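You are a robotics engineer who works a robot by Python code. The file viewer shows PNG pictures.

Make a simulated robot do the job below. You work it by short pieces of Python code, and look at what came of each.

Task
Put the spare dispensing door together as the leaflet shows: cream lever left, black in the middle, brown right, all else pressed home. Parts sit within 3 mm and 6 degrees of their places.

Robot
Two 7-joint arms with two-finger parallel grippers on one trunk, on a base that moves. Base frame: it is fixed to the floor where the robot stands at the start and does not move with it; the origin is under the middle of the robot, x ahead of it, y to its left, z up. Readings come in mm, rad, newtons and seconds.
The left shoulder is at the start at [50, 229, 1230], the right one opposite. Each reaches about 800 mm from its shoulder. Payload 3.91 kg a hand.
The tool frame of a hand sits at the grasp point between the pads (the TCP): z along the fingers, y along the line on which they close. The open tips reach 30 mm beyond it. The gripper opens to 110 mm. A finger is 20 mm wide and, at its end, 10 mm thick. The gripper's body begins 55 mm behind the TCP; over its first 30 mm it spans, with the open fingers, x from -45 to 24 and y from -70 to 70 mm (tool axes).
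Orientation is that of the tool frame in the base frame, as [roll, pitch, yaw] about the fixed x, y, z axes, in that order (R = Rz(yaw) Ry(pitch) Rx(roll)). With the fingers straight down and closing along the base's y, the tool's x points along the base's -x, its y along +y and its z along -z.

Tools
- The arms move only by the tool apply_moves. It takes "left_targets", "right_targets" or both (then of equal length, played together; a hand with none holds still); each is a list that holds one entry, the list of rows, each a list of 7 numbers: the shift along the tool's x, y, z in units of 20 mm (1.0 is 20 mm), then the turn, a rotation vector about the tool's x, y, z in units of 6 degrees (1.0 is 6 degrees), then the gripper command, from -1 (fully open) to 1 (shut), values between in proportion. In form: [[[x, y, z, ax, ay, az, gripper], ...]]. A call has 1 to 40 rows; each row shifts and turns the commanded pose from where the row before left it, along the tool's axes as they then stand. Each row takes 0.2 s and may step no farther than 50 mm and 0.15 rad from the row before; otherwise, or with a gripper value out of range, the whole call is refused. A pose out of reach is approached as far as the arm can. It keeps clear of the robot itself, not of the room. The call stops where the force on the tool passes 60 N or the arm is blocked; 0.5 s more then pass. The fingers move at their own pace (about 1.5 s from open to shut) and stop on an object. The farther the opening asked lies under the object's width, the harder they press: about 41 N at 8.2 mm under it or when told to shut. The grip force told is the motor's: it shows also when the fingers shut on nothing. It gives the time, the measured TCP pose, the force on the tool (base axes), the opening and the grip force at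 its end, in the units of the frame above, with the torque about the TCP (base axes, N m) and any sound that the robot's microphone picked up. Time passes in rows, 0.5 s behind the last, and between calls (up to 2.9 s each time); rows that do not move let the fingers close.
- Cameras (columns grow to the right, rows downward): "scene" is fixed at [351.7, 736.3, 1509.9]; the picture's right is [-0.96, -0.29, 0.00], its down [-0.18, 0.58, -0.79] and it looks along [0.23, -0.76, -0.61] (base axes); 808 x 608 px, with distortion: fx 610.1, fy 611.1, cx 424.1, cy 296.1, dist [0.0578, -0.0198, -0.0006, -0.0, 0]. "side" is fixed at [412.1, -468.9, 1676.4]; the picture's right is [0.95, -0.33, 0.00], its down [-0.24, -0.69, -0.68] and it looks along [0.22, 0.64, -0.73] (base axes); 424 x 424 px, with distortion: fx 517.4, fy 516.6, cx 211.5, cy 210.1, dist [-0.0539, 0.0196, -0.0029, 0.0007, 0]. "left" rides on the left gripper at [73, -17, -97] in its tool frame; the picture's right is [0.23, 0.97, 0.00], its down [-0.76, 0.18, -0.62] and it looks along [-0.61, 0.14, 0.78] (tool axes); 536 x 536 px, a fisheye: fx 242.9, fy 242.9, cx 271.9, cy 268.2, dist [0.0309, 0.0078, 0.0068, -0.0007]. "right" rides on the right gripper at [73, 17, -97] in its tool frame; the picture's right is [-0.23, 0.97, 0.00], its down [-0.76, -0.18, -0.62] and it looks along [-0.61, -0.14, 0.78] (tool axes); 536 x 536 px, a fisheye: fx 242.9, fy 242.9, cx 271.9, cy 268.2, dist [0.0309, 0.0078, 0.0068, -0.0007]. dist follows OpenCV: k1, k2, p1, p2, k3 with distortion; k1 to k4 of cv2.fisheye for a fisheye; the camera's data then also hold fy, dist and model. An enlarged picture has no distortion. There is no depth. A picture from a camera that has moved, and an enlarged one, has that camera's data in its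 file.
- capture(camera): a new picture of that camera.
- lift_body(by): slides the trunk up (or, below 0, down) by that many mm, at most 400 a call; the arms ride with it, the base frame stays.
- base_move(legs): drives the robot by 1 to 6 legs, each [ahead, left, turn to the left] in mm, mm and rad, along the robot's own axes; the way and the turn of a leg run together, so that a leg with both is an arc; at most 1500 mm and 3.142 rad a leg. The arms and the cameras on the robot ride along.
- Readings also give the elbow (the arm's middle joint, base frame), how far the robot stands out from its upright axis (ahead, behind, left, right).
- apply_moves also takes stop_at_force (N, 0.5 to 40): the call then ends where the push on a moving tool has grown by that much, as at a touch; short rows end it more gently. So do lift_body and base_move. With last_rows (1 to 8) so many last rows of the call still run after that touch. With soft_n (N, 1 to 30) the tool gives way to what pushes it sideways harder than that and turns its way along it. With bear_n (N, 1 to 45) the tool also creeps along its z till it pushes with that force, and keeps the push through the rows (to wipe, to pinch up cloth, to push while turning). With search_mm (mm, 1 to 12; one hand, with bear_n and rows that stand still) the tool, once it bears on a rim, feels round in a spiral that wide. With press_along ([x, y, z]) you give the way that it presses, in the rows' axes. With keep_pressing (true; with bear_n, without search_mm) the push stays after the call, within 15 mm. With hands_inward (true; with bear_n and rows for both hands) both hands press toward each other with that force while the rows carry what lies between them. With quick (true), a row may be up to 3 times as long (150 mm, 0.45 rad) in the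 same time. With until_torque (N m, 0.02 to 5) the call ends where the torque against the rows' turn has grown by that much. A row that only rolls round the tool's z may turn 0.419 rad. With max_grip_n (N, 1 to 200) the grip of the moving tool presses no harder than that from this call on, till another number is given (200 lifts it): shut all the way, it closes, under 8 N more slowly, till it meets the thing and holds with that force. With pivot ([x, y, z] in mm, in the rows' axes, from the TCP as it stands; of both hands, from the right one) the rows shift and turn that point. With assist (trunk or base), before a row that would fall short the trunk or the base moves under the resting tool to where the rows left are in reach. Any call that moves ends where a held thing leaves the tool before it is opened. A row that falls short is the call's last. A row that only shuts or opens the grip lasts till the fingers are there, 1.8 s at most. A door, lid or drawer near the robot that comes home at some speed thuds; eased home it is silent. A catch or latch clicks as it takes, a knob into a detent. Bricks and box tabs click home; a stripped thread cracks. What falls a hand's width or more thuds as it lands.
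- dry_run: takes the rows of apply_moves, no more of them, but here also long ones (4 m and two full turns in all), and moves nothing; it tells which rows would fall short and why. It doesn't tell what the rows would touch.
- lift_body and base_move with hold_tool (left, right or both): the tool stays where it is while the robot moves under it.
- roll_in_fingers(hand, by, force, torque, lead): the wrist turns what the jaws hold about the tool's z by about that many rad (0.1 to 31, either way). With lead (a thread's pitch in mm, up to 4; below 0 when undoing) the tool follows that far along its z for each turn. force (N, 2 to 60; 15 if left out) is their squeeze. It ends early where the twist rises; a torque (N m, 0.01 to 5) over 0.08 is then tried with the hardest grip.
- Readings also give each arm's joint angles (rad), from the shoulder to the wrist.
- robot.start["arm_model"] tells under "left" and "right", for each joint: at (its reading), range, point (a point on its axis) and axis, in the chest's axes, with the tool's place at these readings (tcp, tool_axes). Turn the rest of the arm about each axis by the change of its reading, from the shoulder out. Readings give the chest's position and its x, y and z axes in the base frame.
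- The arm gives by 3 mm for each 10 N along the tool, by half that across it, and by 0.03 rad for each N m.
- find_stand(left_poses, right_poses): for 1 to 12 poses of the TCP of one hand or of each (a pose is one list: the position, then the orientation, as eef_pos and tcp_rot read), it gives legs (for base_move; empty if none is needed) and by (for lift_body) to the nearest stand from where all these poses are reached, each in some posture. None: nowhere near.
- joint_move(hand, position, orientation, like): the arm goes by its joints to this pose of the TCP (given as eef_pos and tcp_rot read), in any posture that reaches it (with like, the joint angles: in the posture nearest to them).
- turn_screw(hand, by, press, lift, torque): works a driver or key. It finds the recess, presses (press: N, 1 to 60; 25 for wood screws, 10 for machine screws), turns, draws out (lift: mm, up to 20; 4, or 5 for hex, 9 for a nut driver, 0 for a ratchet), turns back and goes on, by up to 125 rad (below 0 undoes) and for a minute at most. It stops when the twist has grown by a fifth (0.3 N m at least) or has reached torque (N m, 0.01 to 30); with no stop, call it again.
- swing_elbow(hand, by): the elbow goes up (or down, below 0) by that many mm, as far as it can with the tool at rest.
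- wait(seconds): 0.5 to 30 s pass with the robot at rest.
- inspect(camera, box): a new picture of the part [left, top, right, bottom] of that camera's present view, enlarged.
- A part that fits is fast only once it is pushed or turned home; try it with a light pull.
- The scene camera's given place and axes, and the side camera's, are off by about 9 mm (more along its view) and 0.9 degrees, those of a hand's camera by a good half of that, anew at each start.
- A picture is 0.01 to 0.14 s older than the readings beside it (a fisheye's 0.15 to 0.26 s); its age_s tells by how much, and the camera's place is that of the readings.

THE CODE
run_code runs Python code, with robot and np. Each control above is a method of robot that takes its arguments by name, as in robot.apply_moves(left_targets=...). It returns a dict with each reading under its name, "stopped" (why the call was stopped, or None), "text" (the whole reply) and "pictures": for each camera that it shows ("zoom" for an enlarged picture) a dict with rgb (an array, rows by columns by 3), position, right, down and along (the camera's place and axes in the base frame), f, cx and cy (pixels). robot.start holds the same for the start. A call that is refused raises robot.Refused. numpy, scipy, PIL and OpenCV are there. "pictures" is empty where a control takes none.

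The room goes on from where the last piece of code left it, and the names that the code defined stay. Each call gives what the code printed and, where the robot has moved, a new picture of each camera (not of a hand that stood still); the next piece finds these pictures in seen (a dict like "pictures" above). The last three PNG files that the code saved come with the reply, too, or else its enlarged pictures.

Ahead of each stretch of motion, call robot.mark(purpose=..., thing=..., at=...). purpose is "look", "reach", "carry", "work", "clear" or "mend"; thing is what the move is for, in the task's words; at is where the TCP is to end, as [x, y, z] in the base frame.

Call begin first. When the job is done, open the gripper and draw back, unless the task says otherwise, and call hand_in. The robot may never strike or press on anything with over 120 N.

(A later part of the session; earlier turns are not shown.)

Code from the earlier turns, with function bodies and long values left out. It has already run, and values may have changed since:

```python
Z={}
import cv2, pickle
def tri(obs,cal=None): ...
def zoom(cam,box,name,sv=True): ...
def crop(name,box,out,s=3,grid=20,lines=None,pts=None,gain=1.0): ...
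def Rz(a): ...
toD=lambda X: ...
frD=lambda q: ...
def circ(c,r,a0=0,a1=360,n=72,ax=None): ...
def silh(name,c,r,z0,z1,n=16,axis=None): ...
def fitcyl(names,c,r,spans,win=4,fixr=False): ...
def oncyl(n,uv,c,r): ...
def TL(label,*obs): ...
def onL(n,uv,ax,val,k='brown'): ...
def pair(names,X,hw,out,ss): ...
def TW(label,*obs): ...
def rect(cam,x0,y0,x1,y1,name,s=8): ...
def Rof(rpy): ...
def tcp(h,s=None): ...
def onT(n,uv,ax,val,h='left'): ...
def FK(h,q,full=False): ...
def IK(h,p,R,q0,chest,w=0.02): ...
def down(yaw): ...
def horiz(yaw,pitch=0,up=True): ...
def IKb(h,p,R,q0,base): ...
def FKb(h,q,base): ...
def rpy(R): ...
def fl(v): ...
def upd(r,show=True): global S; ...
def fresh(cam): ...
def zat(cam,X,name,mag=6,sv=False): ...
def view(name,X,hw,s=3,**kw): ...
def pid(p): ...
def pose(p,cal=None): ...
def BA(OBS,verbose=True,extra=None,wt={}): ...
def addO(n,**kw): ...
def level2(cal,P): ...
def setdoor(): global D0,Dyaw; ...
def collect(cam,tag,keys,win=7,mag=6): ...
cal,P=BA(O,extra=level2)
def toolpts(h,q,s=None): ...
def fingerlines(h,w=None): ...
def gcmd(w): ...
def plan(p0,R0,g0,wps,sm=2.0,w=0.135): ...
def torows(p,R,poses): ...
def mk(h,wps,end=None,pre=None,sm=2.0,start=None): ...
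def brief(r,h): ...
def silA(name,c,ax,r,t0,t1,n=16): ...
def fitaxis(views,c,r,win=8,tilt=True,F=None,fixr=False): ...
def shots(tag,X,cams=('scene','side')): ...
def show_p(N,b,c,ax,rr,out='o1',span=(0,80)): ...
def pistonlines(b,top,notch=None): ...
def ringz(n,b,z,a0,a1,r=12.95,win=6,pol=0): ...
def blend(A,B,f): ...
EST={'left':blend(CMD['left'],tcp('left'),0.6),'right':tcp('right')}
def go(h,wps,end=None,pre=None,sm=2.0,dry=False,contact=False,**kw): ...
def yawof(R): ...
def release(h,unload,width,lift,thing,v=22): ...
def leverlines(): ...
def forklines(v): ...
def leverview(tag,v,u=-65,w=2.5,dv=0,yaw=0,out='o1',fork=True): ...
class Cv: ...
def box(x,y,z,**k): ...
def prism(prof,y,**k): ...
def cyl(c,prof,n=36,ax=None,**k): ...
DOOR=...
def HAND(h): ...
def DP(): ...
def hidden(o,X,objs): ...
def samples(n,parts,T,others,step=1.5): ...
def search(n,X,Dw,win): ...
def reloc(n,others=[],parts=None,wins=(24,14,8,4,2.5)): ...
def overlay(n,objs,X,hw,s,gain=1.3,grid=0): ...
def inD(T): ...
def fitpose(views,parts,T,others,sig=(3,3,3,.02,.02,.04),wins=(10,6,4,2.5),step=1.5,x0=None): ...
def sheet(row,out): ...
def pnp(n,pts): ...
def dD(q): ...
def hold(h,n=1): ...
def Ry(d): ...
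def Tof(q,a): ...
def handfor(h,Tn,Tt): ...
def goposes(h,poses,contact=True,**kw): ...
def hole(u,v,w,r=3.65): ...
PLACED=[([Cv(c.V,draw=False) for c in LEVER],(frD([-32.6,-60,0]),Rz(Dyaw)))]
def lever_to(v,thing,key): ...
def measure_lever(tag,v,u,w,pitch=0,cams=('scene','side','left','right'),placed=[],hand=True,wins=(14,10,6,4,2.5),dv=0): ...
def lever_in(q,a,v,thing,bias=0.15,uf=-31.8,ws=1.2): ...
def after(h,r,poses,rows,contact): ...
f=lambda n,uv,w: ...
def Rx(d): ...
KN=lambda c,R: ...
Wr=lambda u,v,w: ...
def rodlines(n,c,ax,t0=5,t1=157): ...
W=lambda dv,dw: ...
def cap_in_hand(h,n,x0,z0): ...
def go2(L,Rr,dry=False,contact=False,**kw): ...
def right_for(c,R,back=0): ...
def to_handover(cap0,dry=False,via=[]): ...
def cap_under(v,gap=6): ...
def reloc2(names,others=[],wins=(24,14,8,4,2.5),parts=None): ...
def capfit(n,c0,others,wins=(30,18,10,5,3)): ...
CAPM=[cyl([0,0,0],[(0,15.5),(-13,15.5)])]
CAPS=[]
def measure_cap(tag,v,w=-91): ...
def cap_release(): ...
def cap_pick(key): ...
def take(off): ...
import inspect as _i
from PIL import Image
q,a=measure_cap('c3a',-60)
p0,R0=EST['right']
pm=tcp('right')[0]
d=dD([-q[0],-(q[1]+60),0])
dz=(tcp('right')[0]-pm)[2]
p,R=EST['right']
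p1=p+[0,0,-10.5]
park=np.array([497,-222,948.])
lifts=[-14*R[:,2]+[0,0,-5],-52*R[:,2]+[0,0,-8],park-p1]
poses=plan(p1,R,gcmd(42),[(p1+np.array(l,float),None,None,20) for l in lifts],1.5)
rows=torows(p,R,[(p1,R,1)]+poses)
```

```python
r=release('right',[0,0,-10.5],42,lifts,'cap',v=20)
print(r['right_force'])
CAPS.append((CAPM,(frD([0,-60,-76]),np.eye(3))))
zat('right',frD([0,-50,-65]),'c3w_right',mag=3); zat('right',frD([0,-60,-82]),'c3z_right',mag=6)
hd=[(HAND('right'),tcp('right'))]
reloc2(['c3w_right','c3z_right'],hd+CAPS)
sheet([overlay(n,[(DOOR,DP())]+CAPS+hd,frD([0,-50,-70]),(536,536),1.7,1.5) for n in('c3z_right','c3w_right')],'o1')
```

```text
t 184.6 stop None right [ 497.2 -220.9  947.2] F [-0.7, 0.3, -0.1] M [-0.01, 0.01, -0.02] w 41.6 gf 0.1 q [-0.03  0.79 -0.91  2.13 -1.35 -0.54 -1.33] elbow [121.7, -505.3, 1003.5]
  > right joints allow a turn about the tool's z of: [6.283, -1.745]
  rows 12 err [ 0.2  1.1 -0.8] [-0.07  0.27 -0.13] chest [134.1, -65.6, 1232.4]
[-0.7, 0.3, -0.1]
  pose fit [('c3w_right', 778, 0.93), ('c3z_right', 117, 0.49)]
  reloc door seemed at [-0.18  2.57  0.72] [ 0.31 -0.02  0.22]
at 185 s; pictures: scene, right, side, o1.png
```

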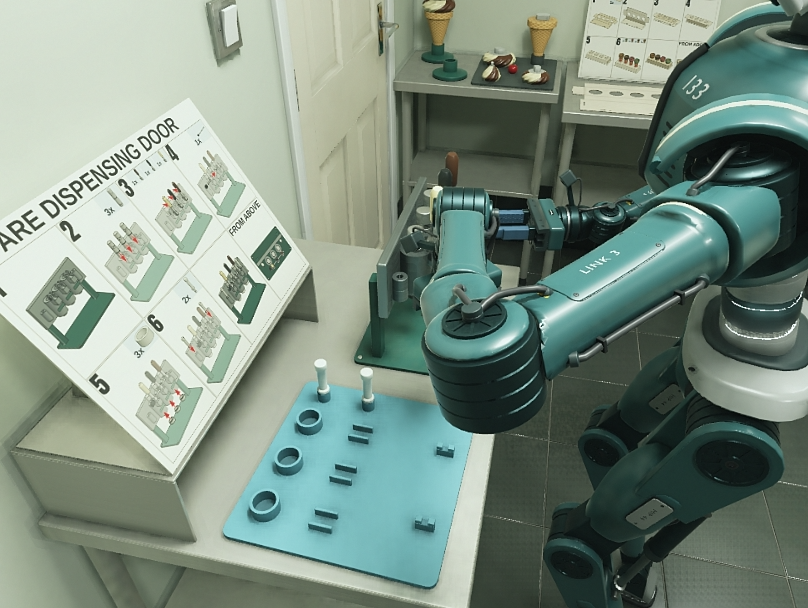

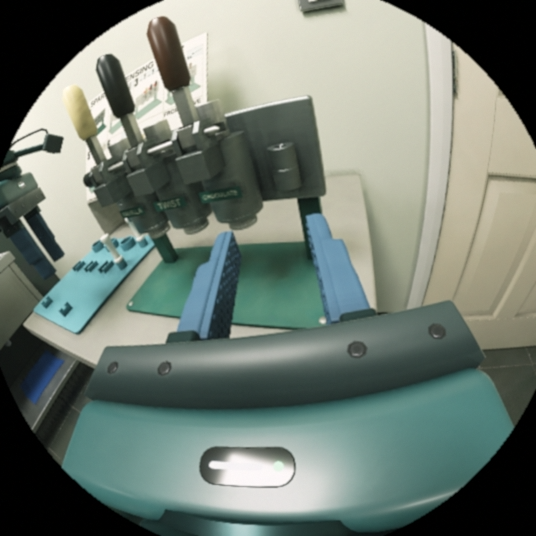

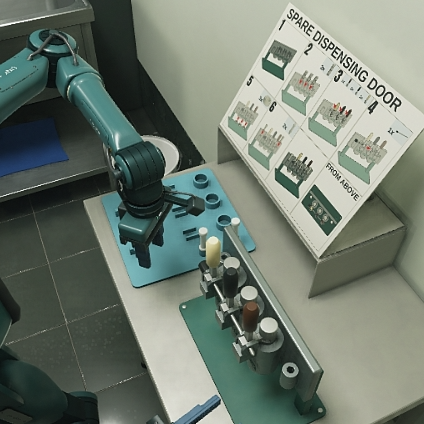

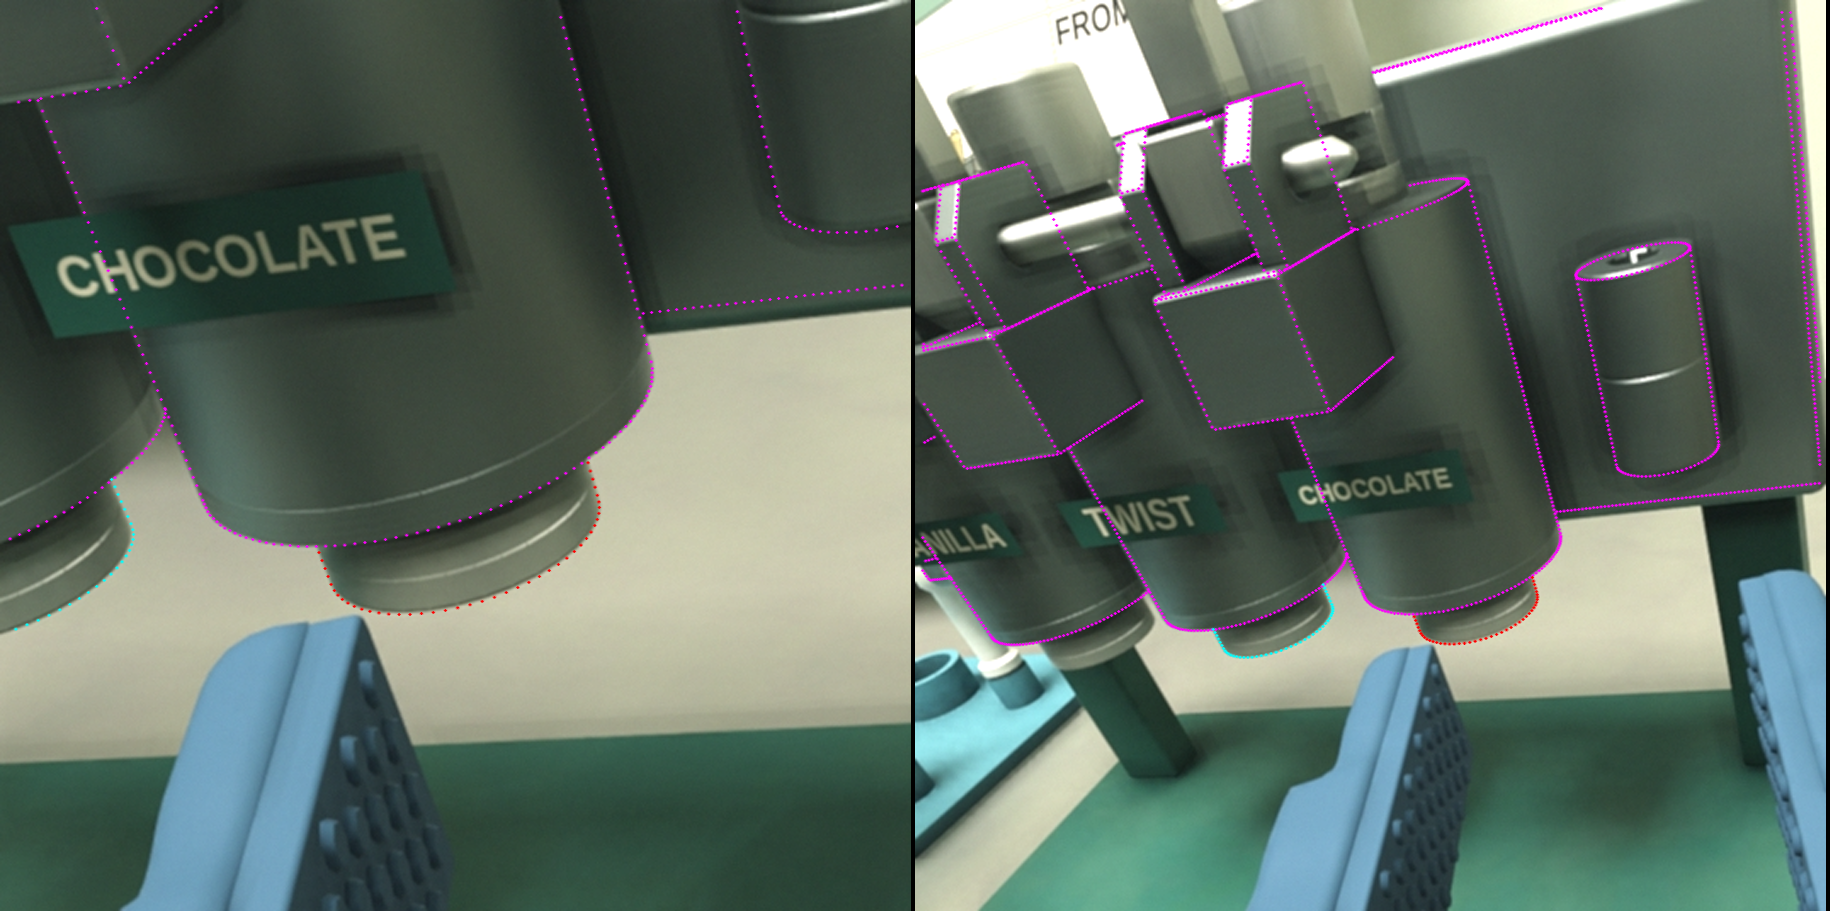

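```python
print({k:P[k] for k in P if k[0] in 'gk'})
zat('side',P['kR'],'kR_side',mag=10); zat('right',P['kR'],'kR_right',mag=10); zat('scene',P['kL'],'kL_scene',mag=10)
zat('scene',(np.array(P['g1'])+P['g2'])/2-[0,0,30],'g_scene',mag=6); zat('left',np.array(P['g2'])-[0,0,30],'g2_left',mag=5)
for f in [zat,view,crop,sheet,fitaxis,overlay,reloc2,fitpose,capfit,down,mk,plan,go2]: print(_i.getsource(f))
```

```text
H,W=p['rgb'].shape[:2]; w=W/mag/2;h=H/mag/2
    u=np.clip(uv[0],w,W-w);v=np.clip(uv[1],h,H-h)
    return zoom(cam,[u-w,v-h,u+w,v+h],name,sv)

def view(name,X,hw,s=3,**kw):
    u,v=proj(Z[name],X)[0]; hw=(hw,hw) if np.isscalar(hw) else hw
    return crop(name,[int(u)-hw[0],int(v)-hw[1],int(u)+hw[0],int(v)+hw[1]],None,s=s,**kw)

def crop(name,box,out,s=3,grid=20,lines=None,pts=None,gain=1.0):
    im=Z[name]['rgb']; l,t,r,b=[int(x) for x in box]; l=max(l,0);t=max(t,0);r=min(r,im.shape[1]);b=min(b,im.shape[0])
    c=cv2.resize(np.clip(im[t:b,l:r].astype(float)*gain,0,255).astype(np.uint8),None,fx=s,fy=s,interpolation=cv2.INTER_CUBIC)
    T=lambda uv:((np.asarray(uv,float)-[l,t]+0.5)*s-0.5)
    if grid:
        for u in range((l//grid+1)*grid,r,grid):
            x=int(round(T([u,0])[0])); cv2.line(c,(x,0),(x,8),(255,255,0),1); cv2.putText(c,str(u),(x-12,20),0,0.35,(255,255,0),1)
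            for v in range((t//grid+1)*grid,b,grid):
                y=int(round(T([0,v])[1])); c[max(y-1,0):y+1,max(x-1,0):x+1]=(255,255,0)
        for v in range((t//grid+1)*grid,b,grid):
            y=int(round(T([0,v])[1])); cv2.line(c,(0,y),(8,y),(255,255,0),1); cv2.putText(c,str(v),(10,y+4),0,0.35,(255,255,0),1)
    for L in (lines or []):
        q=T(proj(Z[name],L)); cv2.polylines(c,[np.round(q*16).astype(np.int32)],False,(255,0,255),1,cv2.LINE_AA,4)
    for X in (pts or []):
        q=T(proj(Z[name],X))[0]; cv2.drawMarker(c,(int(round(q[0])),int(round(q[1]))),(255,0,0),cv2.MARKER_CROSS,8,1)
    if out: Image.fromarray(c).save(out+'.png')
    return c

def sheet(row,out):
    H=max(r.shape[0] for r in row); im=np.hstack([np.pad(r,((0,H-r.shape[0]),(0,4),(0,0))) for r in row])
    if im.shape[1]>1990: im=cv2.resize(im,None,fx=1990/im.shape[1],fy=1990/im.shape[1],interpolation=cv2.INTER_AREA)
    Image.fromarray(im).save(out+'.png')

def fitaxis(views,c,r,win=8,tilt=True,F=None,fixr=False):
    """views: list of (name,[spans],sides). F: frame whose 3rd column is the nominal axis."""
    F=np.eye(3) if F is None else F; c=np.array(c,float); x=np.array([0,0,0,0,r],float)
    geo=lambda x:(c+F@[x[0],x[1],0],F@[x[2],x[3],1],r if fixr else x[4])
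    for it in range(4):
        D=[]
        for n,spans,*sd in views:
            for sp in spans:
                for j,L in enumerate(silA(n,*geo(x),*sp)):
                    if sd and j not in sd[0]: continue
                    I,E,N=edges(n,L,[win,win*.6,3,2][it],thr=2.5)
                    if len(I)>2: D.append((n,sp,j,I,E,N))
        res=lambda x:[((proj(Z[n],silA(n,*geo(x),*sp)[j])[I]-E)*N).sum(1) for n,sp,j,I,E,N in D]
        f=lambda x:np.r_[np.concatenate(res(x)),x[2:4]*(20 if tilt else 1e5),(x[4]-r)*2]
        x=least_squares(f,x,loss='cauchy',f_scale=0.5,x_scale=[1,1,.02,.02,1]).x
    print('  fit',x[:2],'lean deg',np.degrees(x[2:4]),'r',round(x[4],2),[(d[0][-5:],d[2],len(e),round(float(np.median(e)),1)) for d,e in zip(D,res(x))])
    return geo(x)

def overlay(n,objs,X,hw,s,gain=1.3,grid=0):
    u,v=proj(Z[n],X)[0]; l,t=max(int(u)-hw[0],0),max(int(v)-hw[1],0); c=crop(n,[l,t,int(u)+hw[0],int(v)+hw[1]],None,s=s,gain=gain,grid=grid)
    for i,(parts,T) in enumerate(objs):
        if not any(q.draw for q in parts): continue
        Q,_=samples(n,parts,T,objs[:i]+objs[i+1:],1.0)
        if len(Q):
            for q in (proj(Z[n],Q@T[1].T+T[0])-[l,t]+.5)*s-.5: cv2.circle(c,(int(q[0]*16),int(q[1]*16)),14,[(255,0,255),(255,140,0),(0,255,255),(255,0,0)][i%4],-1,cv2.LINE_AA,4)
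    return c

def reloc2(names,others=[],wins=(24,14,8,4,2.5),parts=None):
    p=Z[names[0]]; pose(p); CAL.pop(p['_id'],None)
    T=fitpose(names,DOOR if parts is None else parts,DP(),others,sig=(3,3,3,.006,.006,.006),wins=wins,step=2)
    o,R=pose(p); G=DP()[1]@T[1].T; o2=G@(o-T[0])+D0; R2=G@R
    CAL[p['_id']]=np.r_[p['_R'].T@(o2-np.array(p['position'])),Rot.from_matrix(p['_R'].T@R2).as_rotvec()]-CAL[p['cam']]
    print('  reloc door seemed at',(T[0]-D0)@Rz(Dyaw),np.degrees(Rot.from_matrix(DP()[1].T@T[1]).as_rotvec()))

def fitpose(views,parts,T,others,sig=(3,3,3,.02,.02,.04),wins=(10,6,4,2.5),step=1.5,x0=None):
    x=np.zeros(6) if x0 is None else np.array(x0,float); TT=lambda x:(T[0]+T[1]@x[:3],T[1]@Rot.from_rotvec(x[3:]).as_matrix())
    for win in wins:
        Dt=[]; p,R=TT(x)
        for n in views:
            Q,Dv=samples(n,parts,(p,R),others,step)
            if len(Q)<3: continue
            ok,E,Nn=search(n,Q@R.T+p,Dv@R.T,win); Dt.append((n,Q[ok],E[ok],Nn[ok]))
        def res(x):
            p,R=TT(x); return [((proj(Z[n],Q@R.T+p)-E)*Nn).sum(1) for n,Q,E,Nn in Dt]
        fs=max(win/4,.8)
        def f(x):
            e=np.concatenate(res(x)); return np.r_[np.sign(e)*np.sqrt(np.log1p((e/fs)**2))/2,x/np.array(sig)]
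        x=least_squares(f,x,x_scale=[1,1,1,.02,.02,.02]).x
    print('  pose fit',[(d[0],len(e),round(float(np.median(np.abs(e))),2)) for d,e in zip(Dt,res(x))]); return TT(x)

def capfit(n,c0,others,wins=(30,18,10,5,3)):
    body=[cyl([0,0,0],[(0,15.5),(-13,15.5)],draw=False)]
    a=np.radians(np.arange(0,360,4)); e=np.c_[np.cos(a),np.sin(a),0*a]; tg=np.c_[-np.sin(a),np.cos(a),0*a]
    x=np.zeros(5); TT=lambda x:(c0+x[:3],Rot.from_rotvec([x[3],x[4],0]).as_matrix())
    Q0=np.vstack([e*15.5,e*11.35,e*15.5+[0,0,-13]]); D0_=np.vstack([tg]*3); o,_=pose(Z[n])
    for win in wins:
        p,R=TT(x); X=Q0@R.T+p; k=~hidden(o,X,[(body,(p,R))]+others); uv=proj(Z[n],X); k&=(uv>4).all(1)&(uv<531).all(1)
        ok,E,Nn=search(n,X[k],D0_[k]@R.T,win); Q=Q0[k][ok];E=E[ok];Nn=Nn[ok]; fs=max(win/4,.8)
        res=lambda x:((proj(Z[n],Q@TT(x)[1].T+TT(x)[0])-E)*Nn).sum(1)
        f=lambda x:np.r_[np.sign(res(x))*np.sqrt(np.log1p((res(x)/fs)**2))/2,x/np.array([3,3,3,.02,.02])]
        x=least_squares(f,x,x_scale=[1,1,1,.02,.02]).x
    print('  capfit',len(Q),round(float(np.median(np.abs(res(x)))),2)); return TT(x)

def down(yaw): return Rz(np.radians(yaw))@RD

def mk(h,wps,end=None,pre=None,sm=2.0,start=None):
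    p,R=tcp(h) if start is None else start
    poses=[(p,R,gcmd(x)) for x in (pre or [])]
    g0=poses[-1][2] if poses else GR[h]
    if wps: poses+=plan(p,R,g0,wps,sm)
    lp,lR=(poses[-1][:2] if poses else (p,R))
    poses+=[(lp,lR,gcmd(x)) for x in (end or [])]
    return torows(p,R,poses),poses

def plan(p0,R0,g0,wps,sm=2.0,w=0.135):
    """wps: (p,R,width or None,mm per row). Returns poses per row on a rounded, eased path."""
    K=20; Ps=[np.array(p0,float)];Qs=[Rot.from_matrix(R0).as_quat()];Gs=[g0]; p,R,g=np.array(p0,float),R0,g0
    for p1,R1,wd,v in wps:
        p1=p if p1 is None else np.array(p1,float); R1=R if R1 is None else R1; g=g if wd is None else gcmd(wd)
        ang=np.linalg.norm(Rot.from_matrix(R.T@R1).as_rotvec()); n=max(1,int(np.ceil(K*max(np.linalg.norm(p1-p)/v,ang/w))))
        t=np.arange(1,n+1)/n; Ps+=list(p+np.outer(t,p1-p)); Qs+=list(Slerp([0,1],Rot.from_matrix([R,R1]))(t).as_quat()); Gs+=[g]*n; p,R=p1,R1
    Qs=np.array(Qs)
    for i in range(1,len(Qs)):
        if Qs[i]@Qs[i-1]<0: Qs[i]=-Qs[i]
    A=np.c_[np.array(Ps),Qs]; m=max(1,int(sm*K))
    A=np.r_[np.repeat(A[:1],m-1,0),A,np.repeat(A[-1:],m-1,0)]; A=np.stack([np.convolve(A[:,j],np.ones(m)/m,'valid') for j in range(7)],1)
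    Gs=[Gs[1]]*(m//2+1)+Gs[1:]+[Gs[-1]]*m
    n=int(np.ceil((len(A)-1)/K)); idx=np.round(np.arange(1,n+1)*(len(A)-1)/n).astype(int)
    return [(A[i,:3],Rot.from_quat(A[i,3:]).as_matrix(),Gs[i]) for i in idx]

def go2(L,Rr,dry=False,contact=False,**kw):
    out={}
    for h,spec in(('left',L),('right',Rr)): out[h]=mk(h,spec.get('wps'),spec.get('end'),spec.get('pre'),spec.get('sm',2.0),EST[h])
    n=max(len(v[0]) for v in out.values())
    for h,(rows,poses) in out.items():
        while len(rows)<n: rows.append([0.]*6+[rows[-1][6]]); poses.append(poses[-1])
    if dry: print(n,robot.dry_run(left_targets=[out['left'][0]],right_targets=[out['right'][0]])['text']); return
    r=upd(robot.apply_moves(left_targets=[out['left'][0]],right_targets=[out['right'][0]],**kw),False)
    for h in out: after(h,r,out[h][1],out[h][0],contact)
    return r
at 185 s; pictures: 575_zoom.png, 576_zoom.png, 578_zoom.png
```

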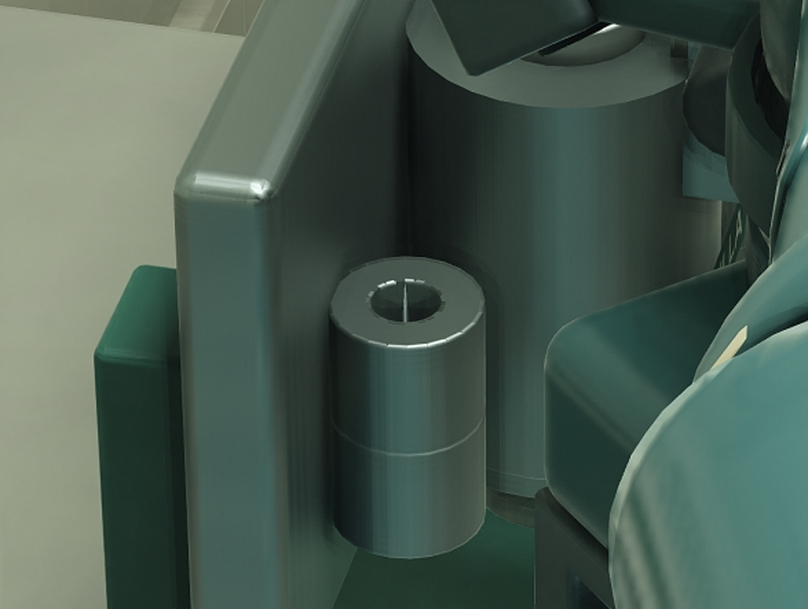

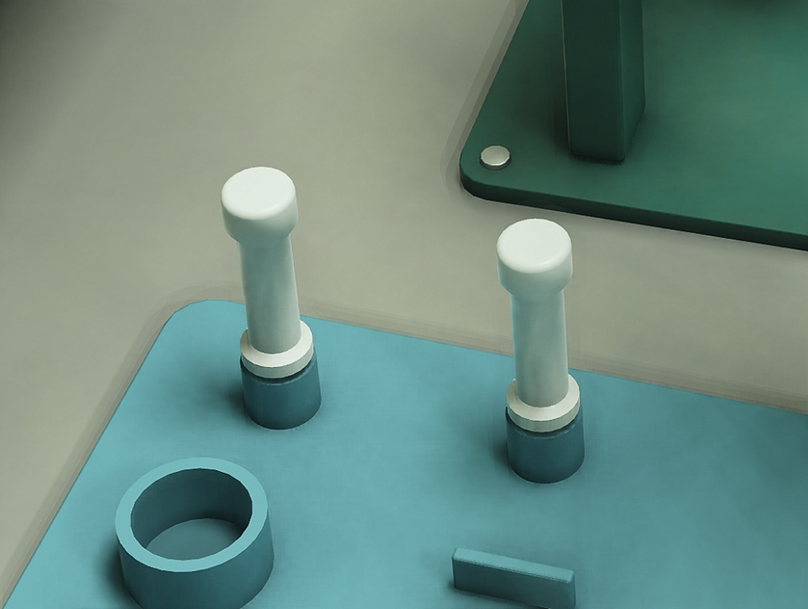

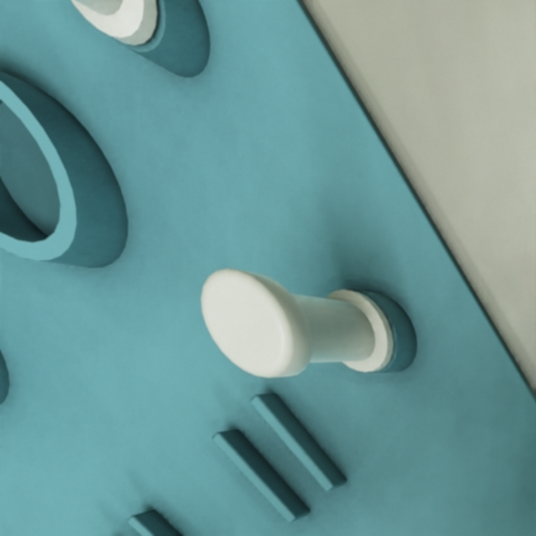

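```python
print({k:P[k] for k in P if k[0] in 'gk'})
zoom('scene',[160,255,310,390],'lf6')
Image.fromarray(cv2.resize(Z['lf6']['rgb'],None,fx=1.8,fy=1.8,interpolation=cv2.INTER_CUBIC)).save('o1.png')
zat('side',(np.array(P['g1'])+P['g2'])/2-[0,0,25],'g_side',mag=6)
sheet([view('kR_side',P['kR'],150,s=2.5,gain=1.3,grid=0,lines=[circ(P['kR'],5.4),circ(P['kR'],11.7)]),view('kL_scene',P['kL'],150,s=2.5,gain=1.3,grid=0,lines=[circ(P['kL'],5.4),circ(P['kL'],11.7)]),view('g_side',P['g2'],150,s=2.5,grid=0,lines=[circ(P['g1'],8.9),circ(P['g2'],8.9)])],'o2')
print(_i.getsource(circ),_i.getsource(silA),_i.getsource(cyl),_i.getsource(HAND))
```

```text
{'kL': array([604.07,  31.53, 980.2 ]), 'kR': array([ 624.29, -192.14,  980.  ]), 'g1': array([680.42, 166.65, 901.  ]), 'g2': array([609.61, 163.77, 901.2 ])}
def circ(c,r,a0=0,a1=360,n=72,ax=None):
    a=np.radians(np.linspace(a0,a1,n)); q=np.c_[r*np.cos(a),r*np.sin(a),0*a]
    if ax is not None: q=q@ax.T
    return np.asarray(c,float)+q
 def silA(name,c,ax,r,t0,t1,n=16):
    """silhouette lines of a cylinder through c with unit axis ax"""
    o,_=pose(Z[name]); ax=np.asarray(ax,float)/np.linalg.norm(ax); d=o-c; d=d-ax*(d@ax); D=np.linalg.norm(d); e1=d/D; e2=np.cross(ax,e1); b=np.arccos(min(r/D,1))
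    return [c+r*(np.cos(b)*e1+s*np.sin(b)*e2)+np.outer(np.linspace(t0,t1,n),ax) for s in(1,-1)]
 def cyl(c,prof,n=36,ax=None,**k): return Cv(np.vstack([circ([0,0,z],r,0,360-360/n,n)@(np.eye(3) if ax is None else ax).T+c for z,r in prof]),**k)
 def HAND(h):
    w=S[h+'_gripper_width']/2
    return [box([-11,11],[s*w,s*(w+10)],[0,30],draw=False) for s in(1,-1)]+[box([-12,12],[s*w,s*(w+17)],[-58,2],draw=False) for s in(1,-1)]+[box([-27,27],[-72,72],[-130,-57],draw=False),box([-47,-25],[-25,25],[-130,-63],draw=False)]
at 185 s; pictures: lf6.png, o1.png, o2.png
```

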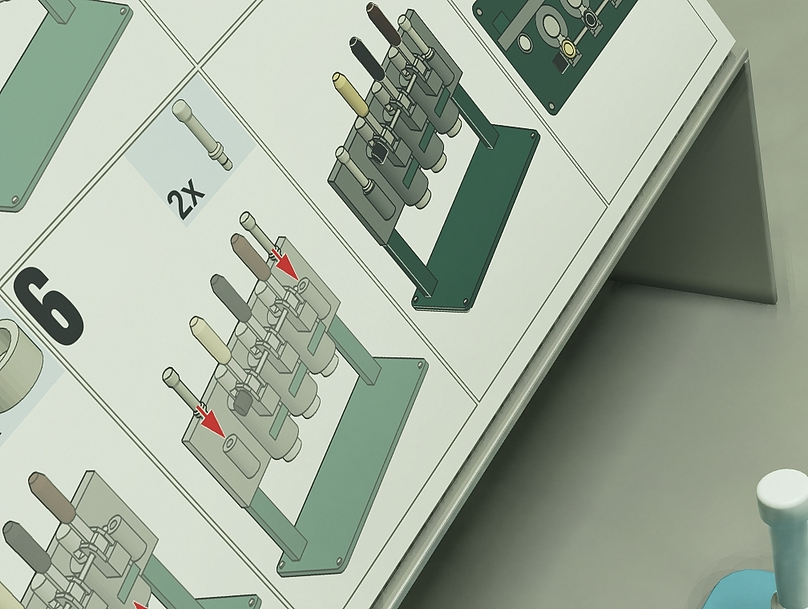

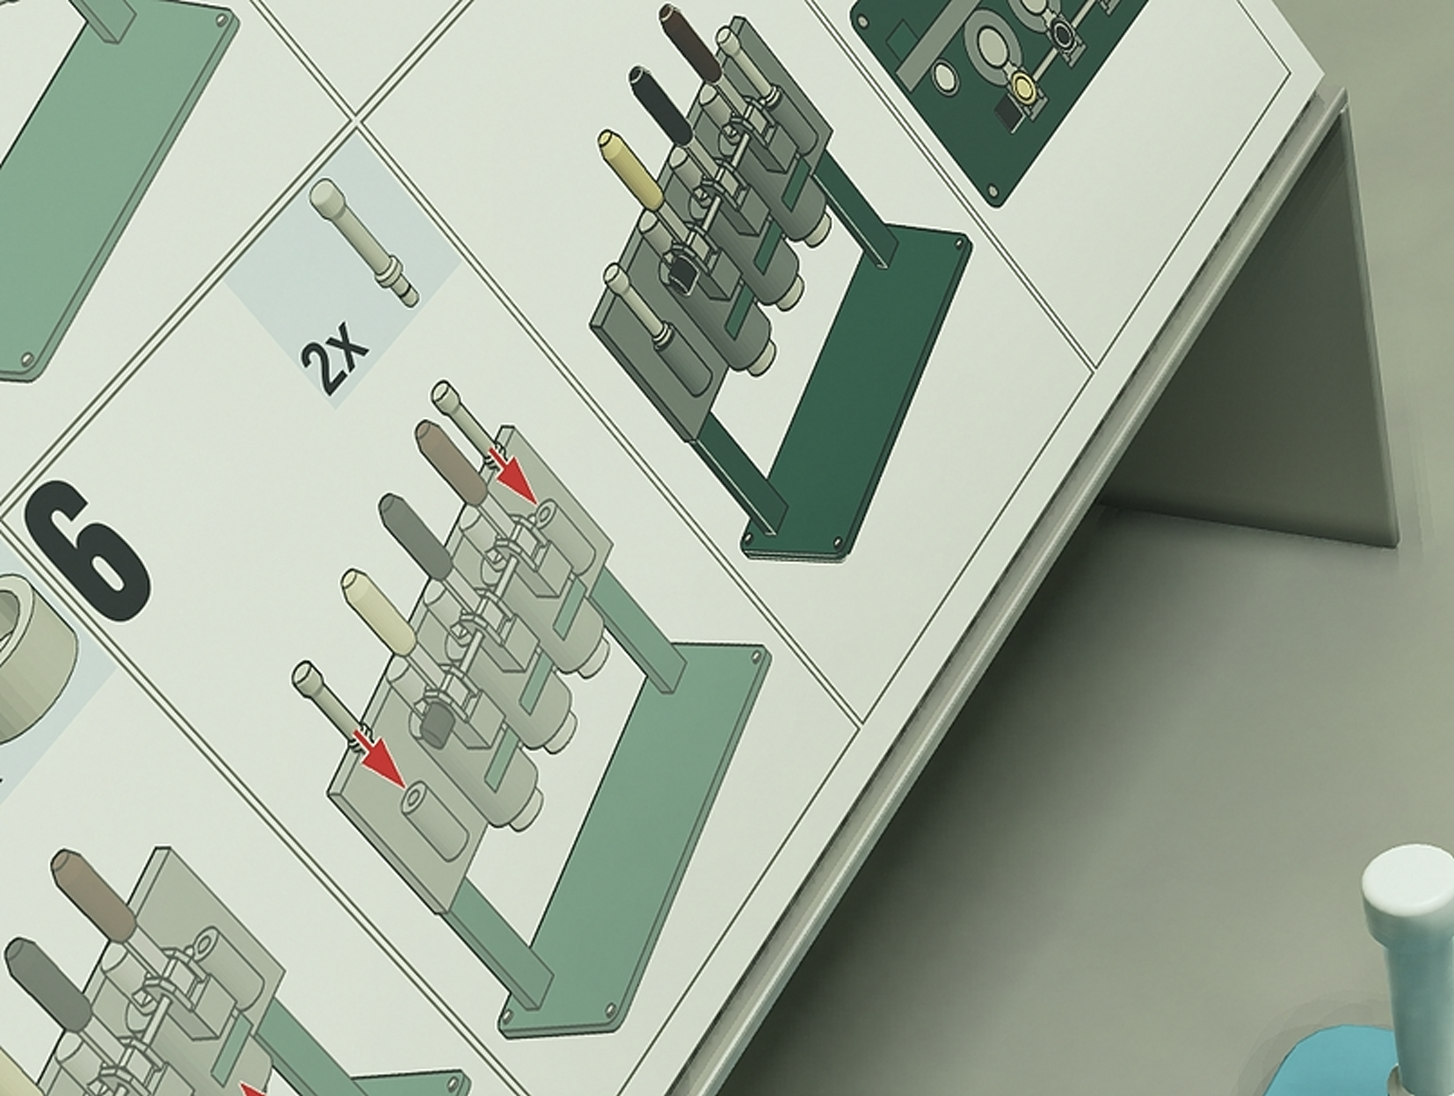

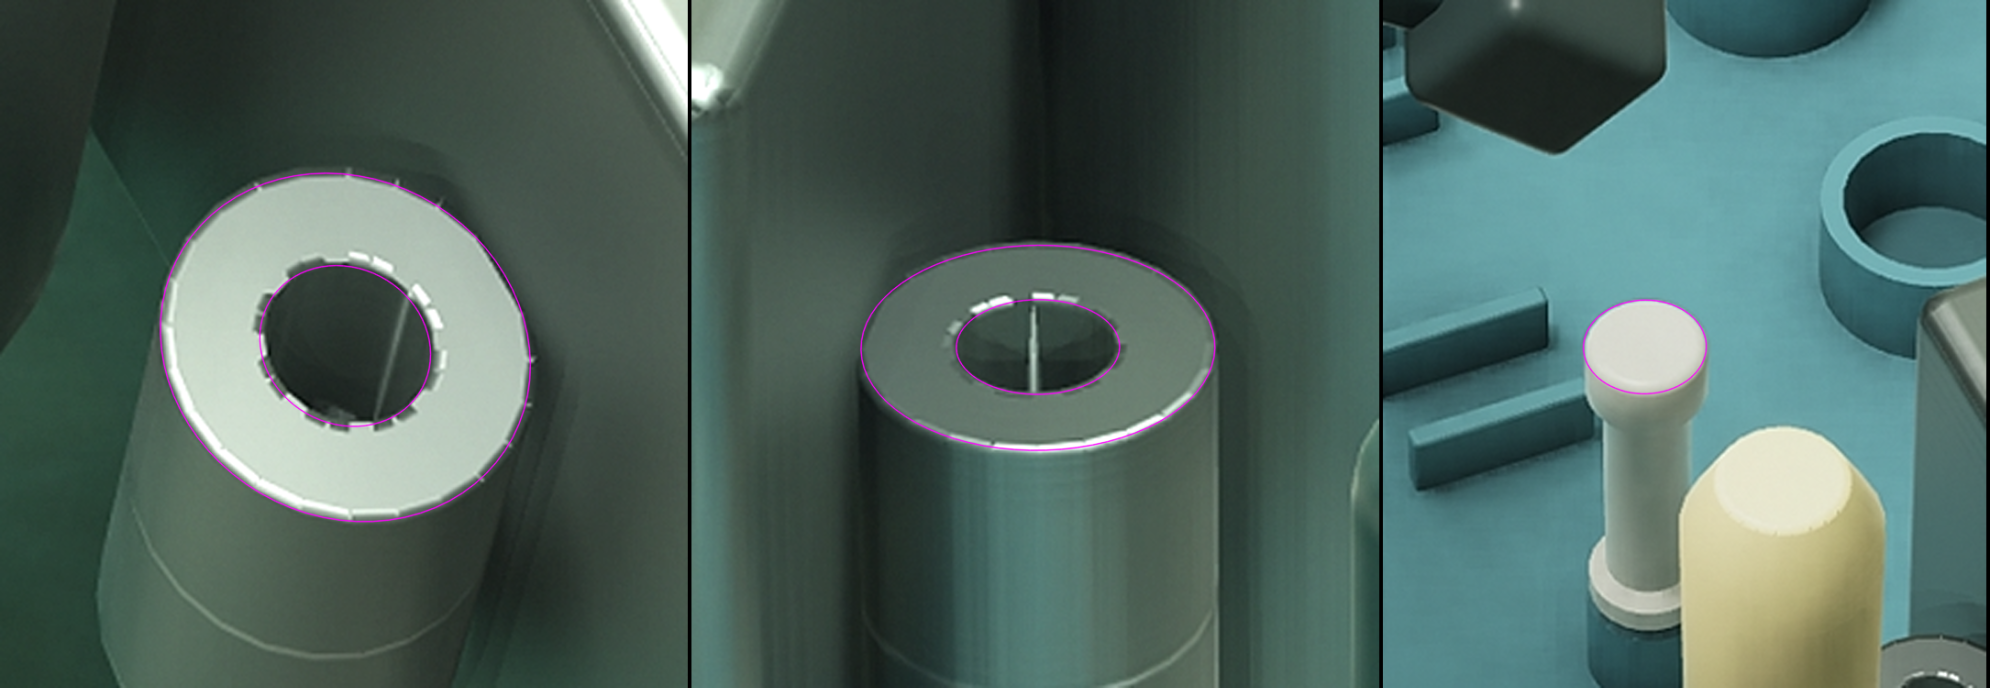

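```python
print(vars(DOOR[0]).keys(), len(DOOR), len(PLACED), [ (len(a),toD(T[0]).round(1)) for a,T in PLACED])
print({k:np.round(P[k],0).tolist() for k in P})
```

```text
dict_keys(['V', 'eq', 'draw', 'E']) 21 3 [(4, array([-32.6, -60. ,   0. ])), (4, array([-32.1,  -0. ,   0. ])), (4, array([-32.1,  60. ,   0. ]))]
{'bL': [596.0, -22.0, 1000.0], 'bM': [602.0, -81.0, 1000.0], 'bR': [607.0, -141.0, 1000.0], 'kL': [604.0, 32.0, 980.0], 'kR': [624.0, -192.0, 980.0], 'cA': [532.0, 355.0, 841.0], 'cB': [545.0, 246.0, 841.0], 'cC': [546.0, 196.0, 841.0], 'brown': [592.0, 358.0, 934.0], 'cream': [595.0, 288.0, 934.0], 'black': [599.0, 218.0, 934.0], 'sFL': [533.0, 53.0, 828.0], 'sFR': [559.0, -226.0, 827.0], 'sRL': [663.0, 65.0, 827.0], 'pA': [670.0, 362.0, 933.0], 'pB': [673.0, 292.0, 932.0], 'pC': [677.0, 222.0, 933.0], 'g1': [680.0, 167.0, 901.0], 'g2': [610.0, 164.0, 901.0], 'LFL': [546.0, -14.0, 1000.0], 'LFR': [548.0, -38.0, 1000.0], 'MFL': [551.0, -74.0, 1000.0], 'MFR': [553.0, -98.0, 1000.0], 'RFL': [556.0, -134.0, 1000.0]}
at 185 s; pictures: none, as the robot has not moved
```

```python
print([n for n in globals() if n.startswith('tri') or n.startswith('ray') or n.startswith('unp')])
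def cap_(cam,name):
    r=robot.capture(camera=cam); return r
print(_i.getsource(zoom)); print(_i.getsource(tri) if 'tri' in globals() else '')
for a,T in PLACED: print([ (toD(c.V@T[1].T+T[0]).min(0).round(1),toD(c.V@T[1].T+T[0]).max(0).round(1)) for c in a][-2:])
for c in DOOR: print(c.V.min(0).round(0),c.V.max(0).round(0))
```

```text
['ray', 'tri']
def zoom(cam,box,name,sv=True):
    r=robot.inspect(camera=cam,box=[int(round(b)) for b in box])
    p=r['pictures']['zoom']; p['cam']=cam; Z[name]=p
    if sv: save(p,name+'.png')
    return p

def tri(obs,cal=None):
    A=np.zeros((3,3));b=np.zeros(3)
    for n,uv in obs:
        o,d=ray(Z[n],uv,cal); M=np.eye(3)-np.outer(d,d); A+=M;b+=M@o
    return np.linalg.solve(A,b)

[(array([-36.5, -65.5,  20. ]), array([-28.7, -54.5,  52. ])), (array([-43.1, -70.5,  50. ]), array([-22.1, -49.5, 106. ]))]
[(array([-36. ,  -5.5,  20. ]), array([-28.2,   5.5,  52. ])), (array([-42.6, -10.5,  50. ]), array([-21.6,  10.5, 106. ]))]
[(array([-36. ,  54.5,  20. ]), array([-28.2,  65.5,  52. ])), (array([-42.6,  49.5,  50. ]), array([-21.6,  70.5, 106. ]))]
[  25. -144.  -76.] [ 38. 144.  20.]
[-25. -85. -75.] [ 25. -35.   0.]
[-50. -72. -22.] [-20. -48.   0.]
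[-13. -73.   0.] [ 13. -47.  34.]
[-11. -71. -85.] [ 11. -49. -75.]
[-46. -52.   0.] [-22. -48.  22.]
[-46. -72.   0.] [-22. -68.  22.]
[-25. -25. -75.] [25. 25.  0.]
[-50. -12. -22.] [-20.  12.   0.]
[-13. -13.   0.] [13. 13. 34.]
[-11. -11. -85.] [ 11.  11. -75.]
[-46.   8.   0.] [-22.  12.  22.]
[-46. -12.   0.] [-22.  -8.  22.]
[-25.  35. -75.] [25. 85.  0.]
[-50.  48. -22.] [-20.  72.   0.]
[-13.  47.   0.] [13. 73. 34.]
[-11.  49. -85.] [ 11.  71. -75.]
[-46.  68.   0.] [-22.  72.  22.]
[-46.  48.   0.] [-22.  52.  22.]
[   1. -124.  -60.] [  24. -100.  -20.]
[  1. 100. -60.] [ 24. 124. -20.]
at 185 s; pictures: none, as the robot has not moved
```

```python
for cam in('scene','side'):
    p_=robot.capture(camera=cam)['pictures'][cam]; p_['cam']=cam; Z['full_'+cam]=p_
B1=tri([('full_scene',(175,475)),('full_side',(217,128))]); B2=tri([('full_scene',(310,265)),('full_side',(318,258))]); B3=tri([('full_scene',(190,98)),('full_side',(424,140))])
print(B1,B2,B3)
nb=np.cross(B2-B1,B3-B2); nb/=np.linalg.norm(nb); nb*=np.sign(nb[0]); B4=B1+B3-B2
BOARD=[Cv(np.array([B1,B2,B3,B4]+[b+nb*8 for b in(B1,B2,B3,B4)]),draw=False)]
PLUG=[cyl([0,0,0],[(0,8),(-1,9),(-9,9),(-12,6.3)]),cyl([0,0,0],[(-10,6.25),(-51,6.25)]),cyl([0,0,0],[(-51,9),(-55,9)]),cyl([0,0,0],[(-55,4.8),(-72,4.8)])]
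KNOB=[box([-45,-19],[72,100],[14,40],draw=False)]
def gridbox(x,y,z,st=4):
    g=[np.linspace(a,b,max(2,int(abs(b-a)/st)+1)) for a,b in(x,y,z)]; G=np.stack(np.meshgrid(*g),-1).reshape(-1,3)
    return G[((G==[x[0],y[0],z[0]])|(G==[x[1],y[1],z[1]])).any(1)]
def handpts(wd):
    w=wd/2
    return {'fing':np.vstack([gridbox((-10,10),(s*w,s*(w+10)),(0,30),2.5) for s in(1,-1)]+[gridbox((-12,12),(s*w,s*(w+17)),(-55,2)) for s in(1,-1)]),
            'body':gridbox((-45,27),(-72,72),(-130,-55)),'cam':gridbox((30,100),(-42,10),(-130,-72))}
def sd(X,objs):
    best=1e9
    for parts,T in objs:
        Y=(X-T[0])@T[1]
        for c in parts: best=min(best,(Y@c.eq[:,:3].T+c.eq[:,3]).max(1).min())
    return best
I3=np.eye(3)
WORLD=lambda:[(DOOR+KNOB,DP()),(BOARD,(np.zeros(3),I3))]+PLACED
GD=18.0   # TCP above the plug's top
plugpts=np.vstack([circ([0,0,GD+z],r,n=16) for z,r in[(0,9),(20,6.3),(35,6.3),(51,9),(55,9),(64,5),(72,5)]])
def clear(poses,wd,plug=True,extra=[]):
    H=handpts(wd); 
    if plug: H['plug']=plugpts
    for p,R,*_ in poses: print(p.round(0),{k:int(sd(X@R.T+p,WORLD()+extra)) for k,X in H.items()})
print('home poses'); clear([(frD([12.6,-112,35+GD]),down(165)),(frD([12.6,112,35+GD]),down(205)),(frD([12.6,-112,35+GD]),down(185))],30,False)
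print('picks'); clear([(P['g2']+[0,0,GD],down(165)),(P['g1']+[0,0,GD],down(205)),(P['g1']+[0,0,GD],down(185))],32,False)
k=P['g2']+[0,0,GD]
wp=[(k+[-4,-2,30],down(165),32,30),(k,None,None,12)]
rows,poses=mk('left',wp,[0],None,2.0,EST['left']); clear(poses,43,False,[(PLUG,(P['g1'],I3)),(PLUG,(P['g2'],I3))]); go('left',wp,end=[0],dry=True)
```

```text
[732.58 418.92 937.48] [771.68   0.57 944.5 ] [ 920.63    2.68 1191.64]
home poses
[ 624. -192. 1053.] {'fing': 2, 'body': 8, 'cam': 72}
[ 604.   31. 1053.] {'fing': 2, 'body': 7, 'cam': 72}
[ 624. -192. 1053.] {'fing': 2, 'body': 1, 'cam': 70}
picks
[610. 164. 919.] {'fing': 64, 'body': 22, 'cam': 58}
[680. 167. 919.] {'fing': 38, 'body': 36, 'cam': 6}
[680. 167. 919.] {'fing': 46, 'body': 24, 'cam': 4}
[502. 117. 960.] {'fing': 70, 'body': 53, 'cam': 15}
[520. 125. 958.] {'fing': 59, 'body': 42, 'cam': 9}
[546. 137. 956.] {'fing': 34, 'body': 46, 'cam': 14}
[572. 148. 953.] {'fing': 22, 'body': 31, 'cam': 33}
[595. 157. 949.] {'fing': 17, 'body': 17, 'cam': 52}
[606. 162. 941.] {'fing': 14, 'body': 21, 'cam': 61}
[608. 163. 930.] {'fing': 11, 'body': 22, 'cam': 62}
[609. 164. 922.] {'fing': 12, 'body': 22, 'cam': 59}
[610. 164. 919.] {'fing': 12, 'body': 22, 'cam': 58}
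[610. 164. 919.] {'fing': 12, 'body': 22, 'cam': 58}
10 rows; every row is in reach
at 185 s; pictures: scene, side
```

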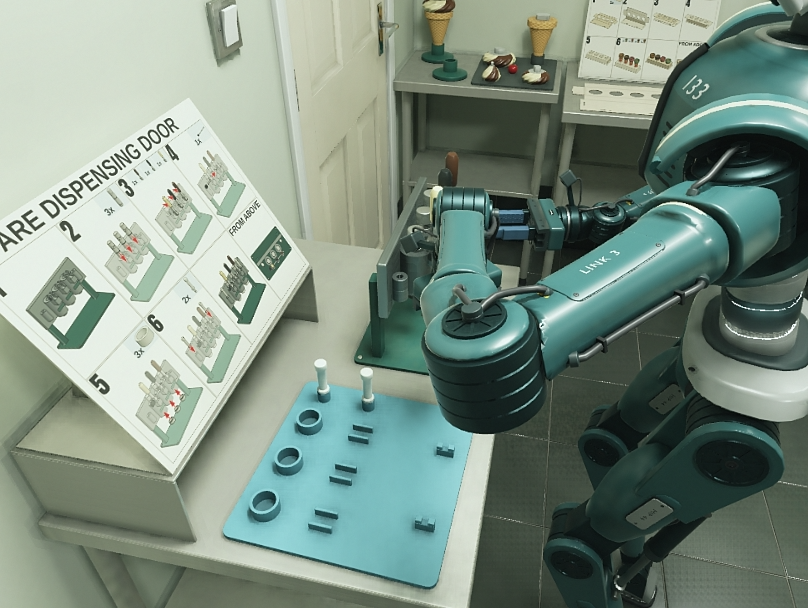

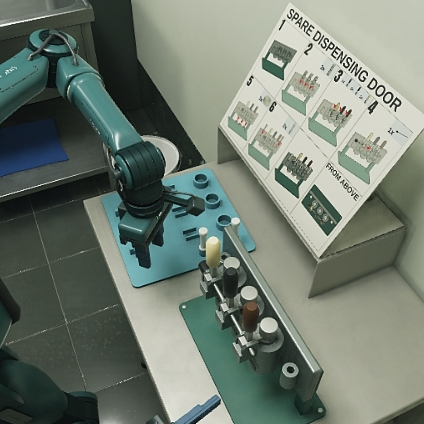

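```python
print('g1'); 
for y in (110,120,130,140,150,225,240,255): print(y,end=' '); clear([(P['g1']+[0,0,GD],down(y))],32,False)
wp=[(np.array([535,152,957.]),down(155),32,26),(k+[-3,0,32],down(165),None,28),(k,None,None,12)]
rows,poses=mk('left',wp,[0],None,2.0,EST['left']); clear(poses,40,False,[(PLUG,(P['g1'],I3)),(PLUG,(P['g2'],I3))]); go('left',wp,end=[0],dry=True)
c,ax,r_=fitaxis([('g_scene',[(-14,-44)]),('g_side',[(-16,-40)]),('g2_left',[(-25,-45)])],P['g2'],6.25)
c1,ax1,r_=fitaxis([('g_scene',[(-14,-44)]),('g_side',[(-16,-40)])],P['g1'],6.25)
sheet([overlay(n,[(PLUG,(P['g1'],I3)),(PLUG,(P['g2'],I3))],(P['g1']+P['g2'])/2-[0,0,25],(300,220),1.5) for n in('g_scene','g_side')],'o1')
```

```text
g1
110 [680. 167. 919.] {'fing': 30, 'body': 15, 'cam': 32}
120 [680. 167. 919.] {'fing': 30, 'body': 15, 'cam': 20}
130 [680. 167. 919.] {'fing': 31, 'body': 17, 'cam': 11}
140 [680. 167. 919.] {'fing': 32, 'body': 21, 'cam': 3}
150 [680. 167. 919.] {'fing': 34, 'body': 27, 'cam': 0}
225 [680. 167. 919.] {'fing': 34, 'body': 23, 'cam': 19}
240 [680. 167. 919.] {'fing': 31, 'body': 17, 'cam': 34}
255 [680. 167. 919.] {'fing': 30, 'body': 15, 'cam': 53}
[499. 119. 961.] {'fing': 73, 'body': 54, 'cam': 17}
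[512. 131. 959.] {'fing': 66, 'body': 48, 'cam': 15}
[531. 146. 957.] {'fing': 49, 'body': 57, 'cam': 26}
[553. 155. 956.] {'fing': 34, 'body': 47, 'cam': 40}
[578. 159. 954.] {'fing': 23, 'body': 28, 'cam': 47}
[598. 162. 950.] {'fing': 18, 'body': 22, 'cam': 58}
[607. 164. 941.] {'fing': 15, 'body': 22, 'cam': 62}
[609. 164. 930.] {'fing': 10, 'body': 22, 'cam': 62}
[609. 164. 922.] {'fing': 10, 'body': 22, 'cam': 59}
[610. 164. 919.] {'fing': 11, 'body': 22, 'cam': 58}
[610. 164. 919.] {'fing': 11, 'body': 22, 'cam': 58}
11 rows; every row is in reach
  fit [-0.12 -0.33] lean deg [ 0.24 -0.79] r 6.31 [('scene', 0, 14, -0.1), ('scene', 1, 15, 0.1), ('_side', 0, 13, 0.4), ('_side', 1, 16, -0.2), ('_left', 1, 6, 0.5)]
  fit [-1.38  0.9 ] lean deg [-0.73  0.19] r 6.37 [('scene', 0, 12, -0.1), ('scene', 1, 15, 0.1), ('_side', 0, 15, 0.0), ('_side', 1, 5, -0.8)]
at 185 s; pictures: scene, side, o1.png
```

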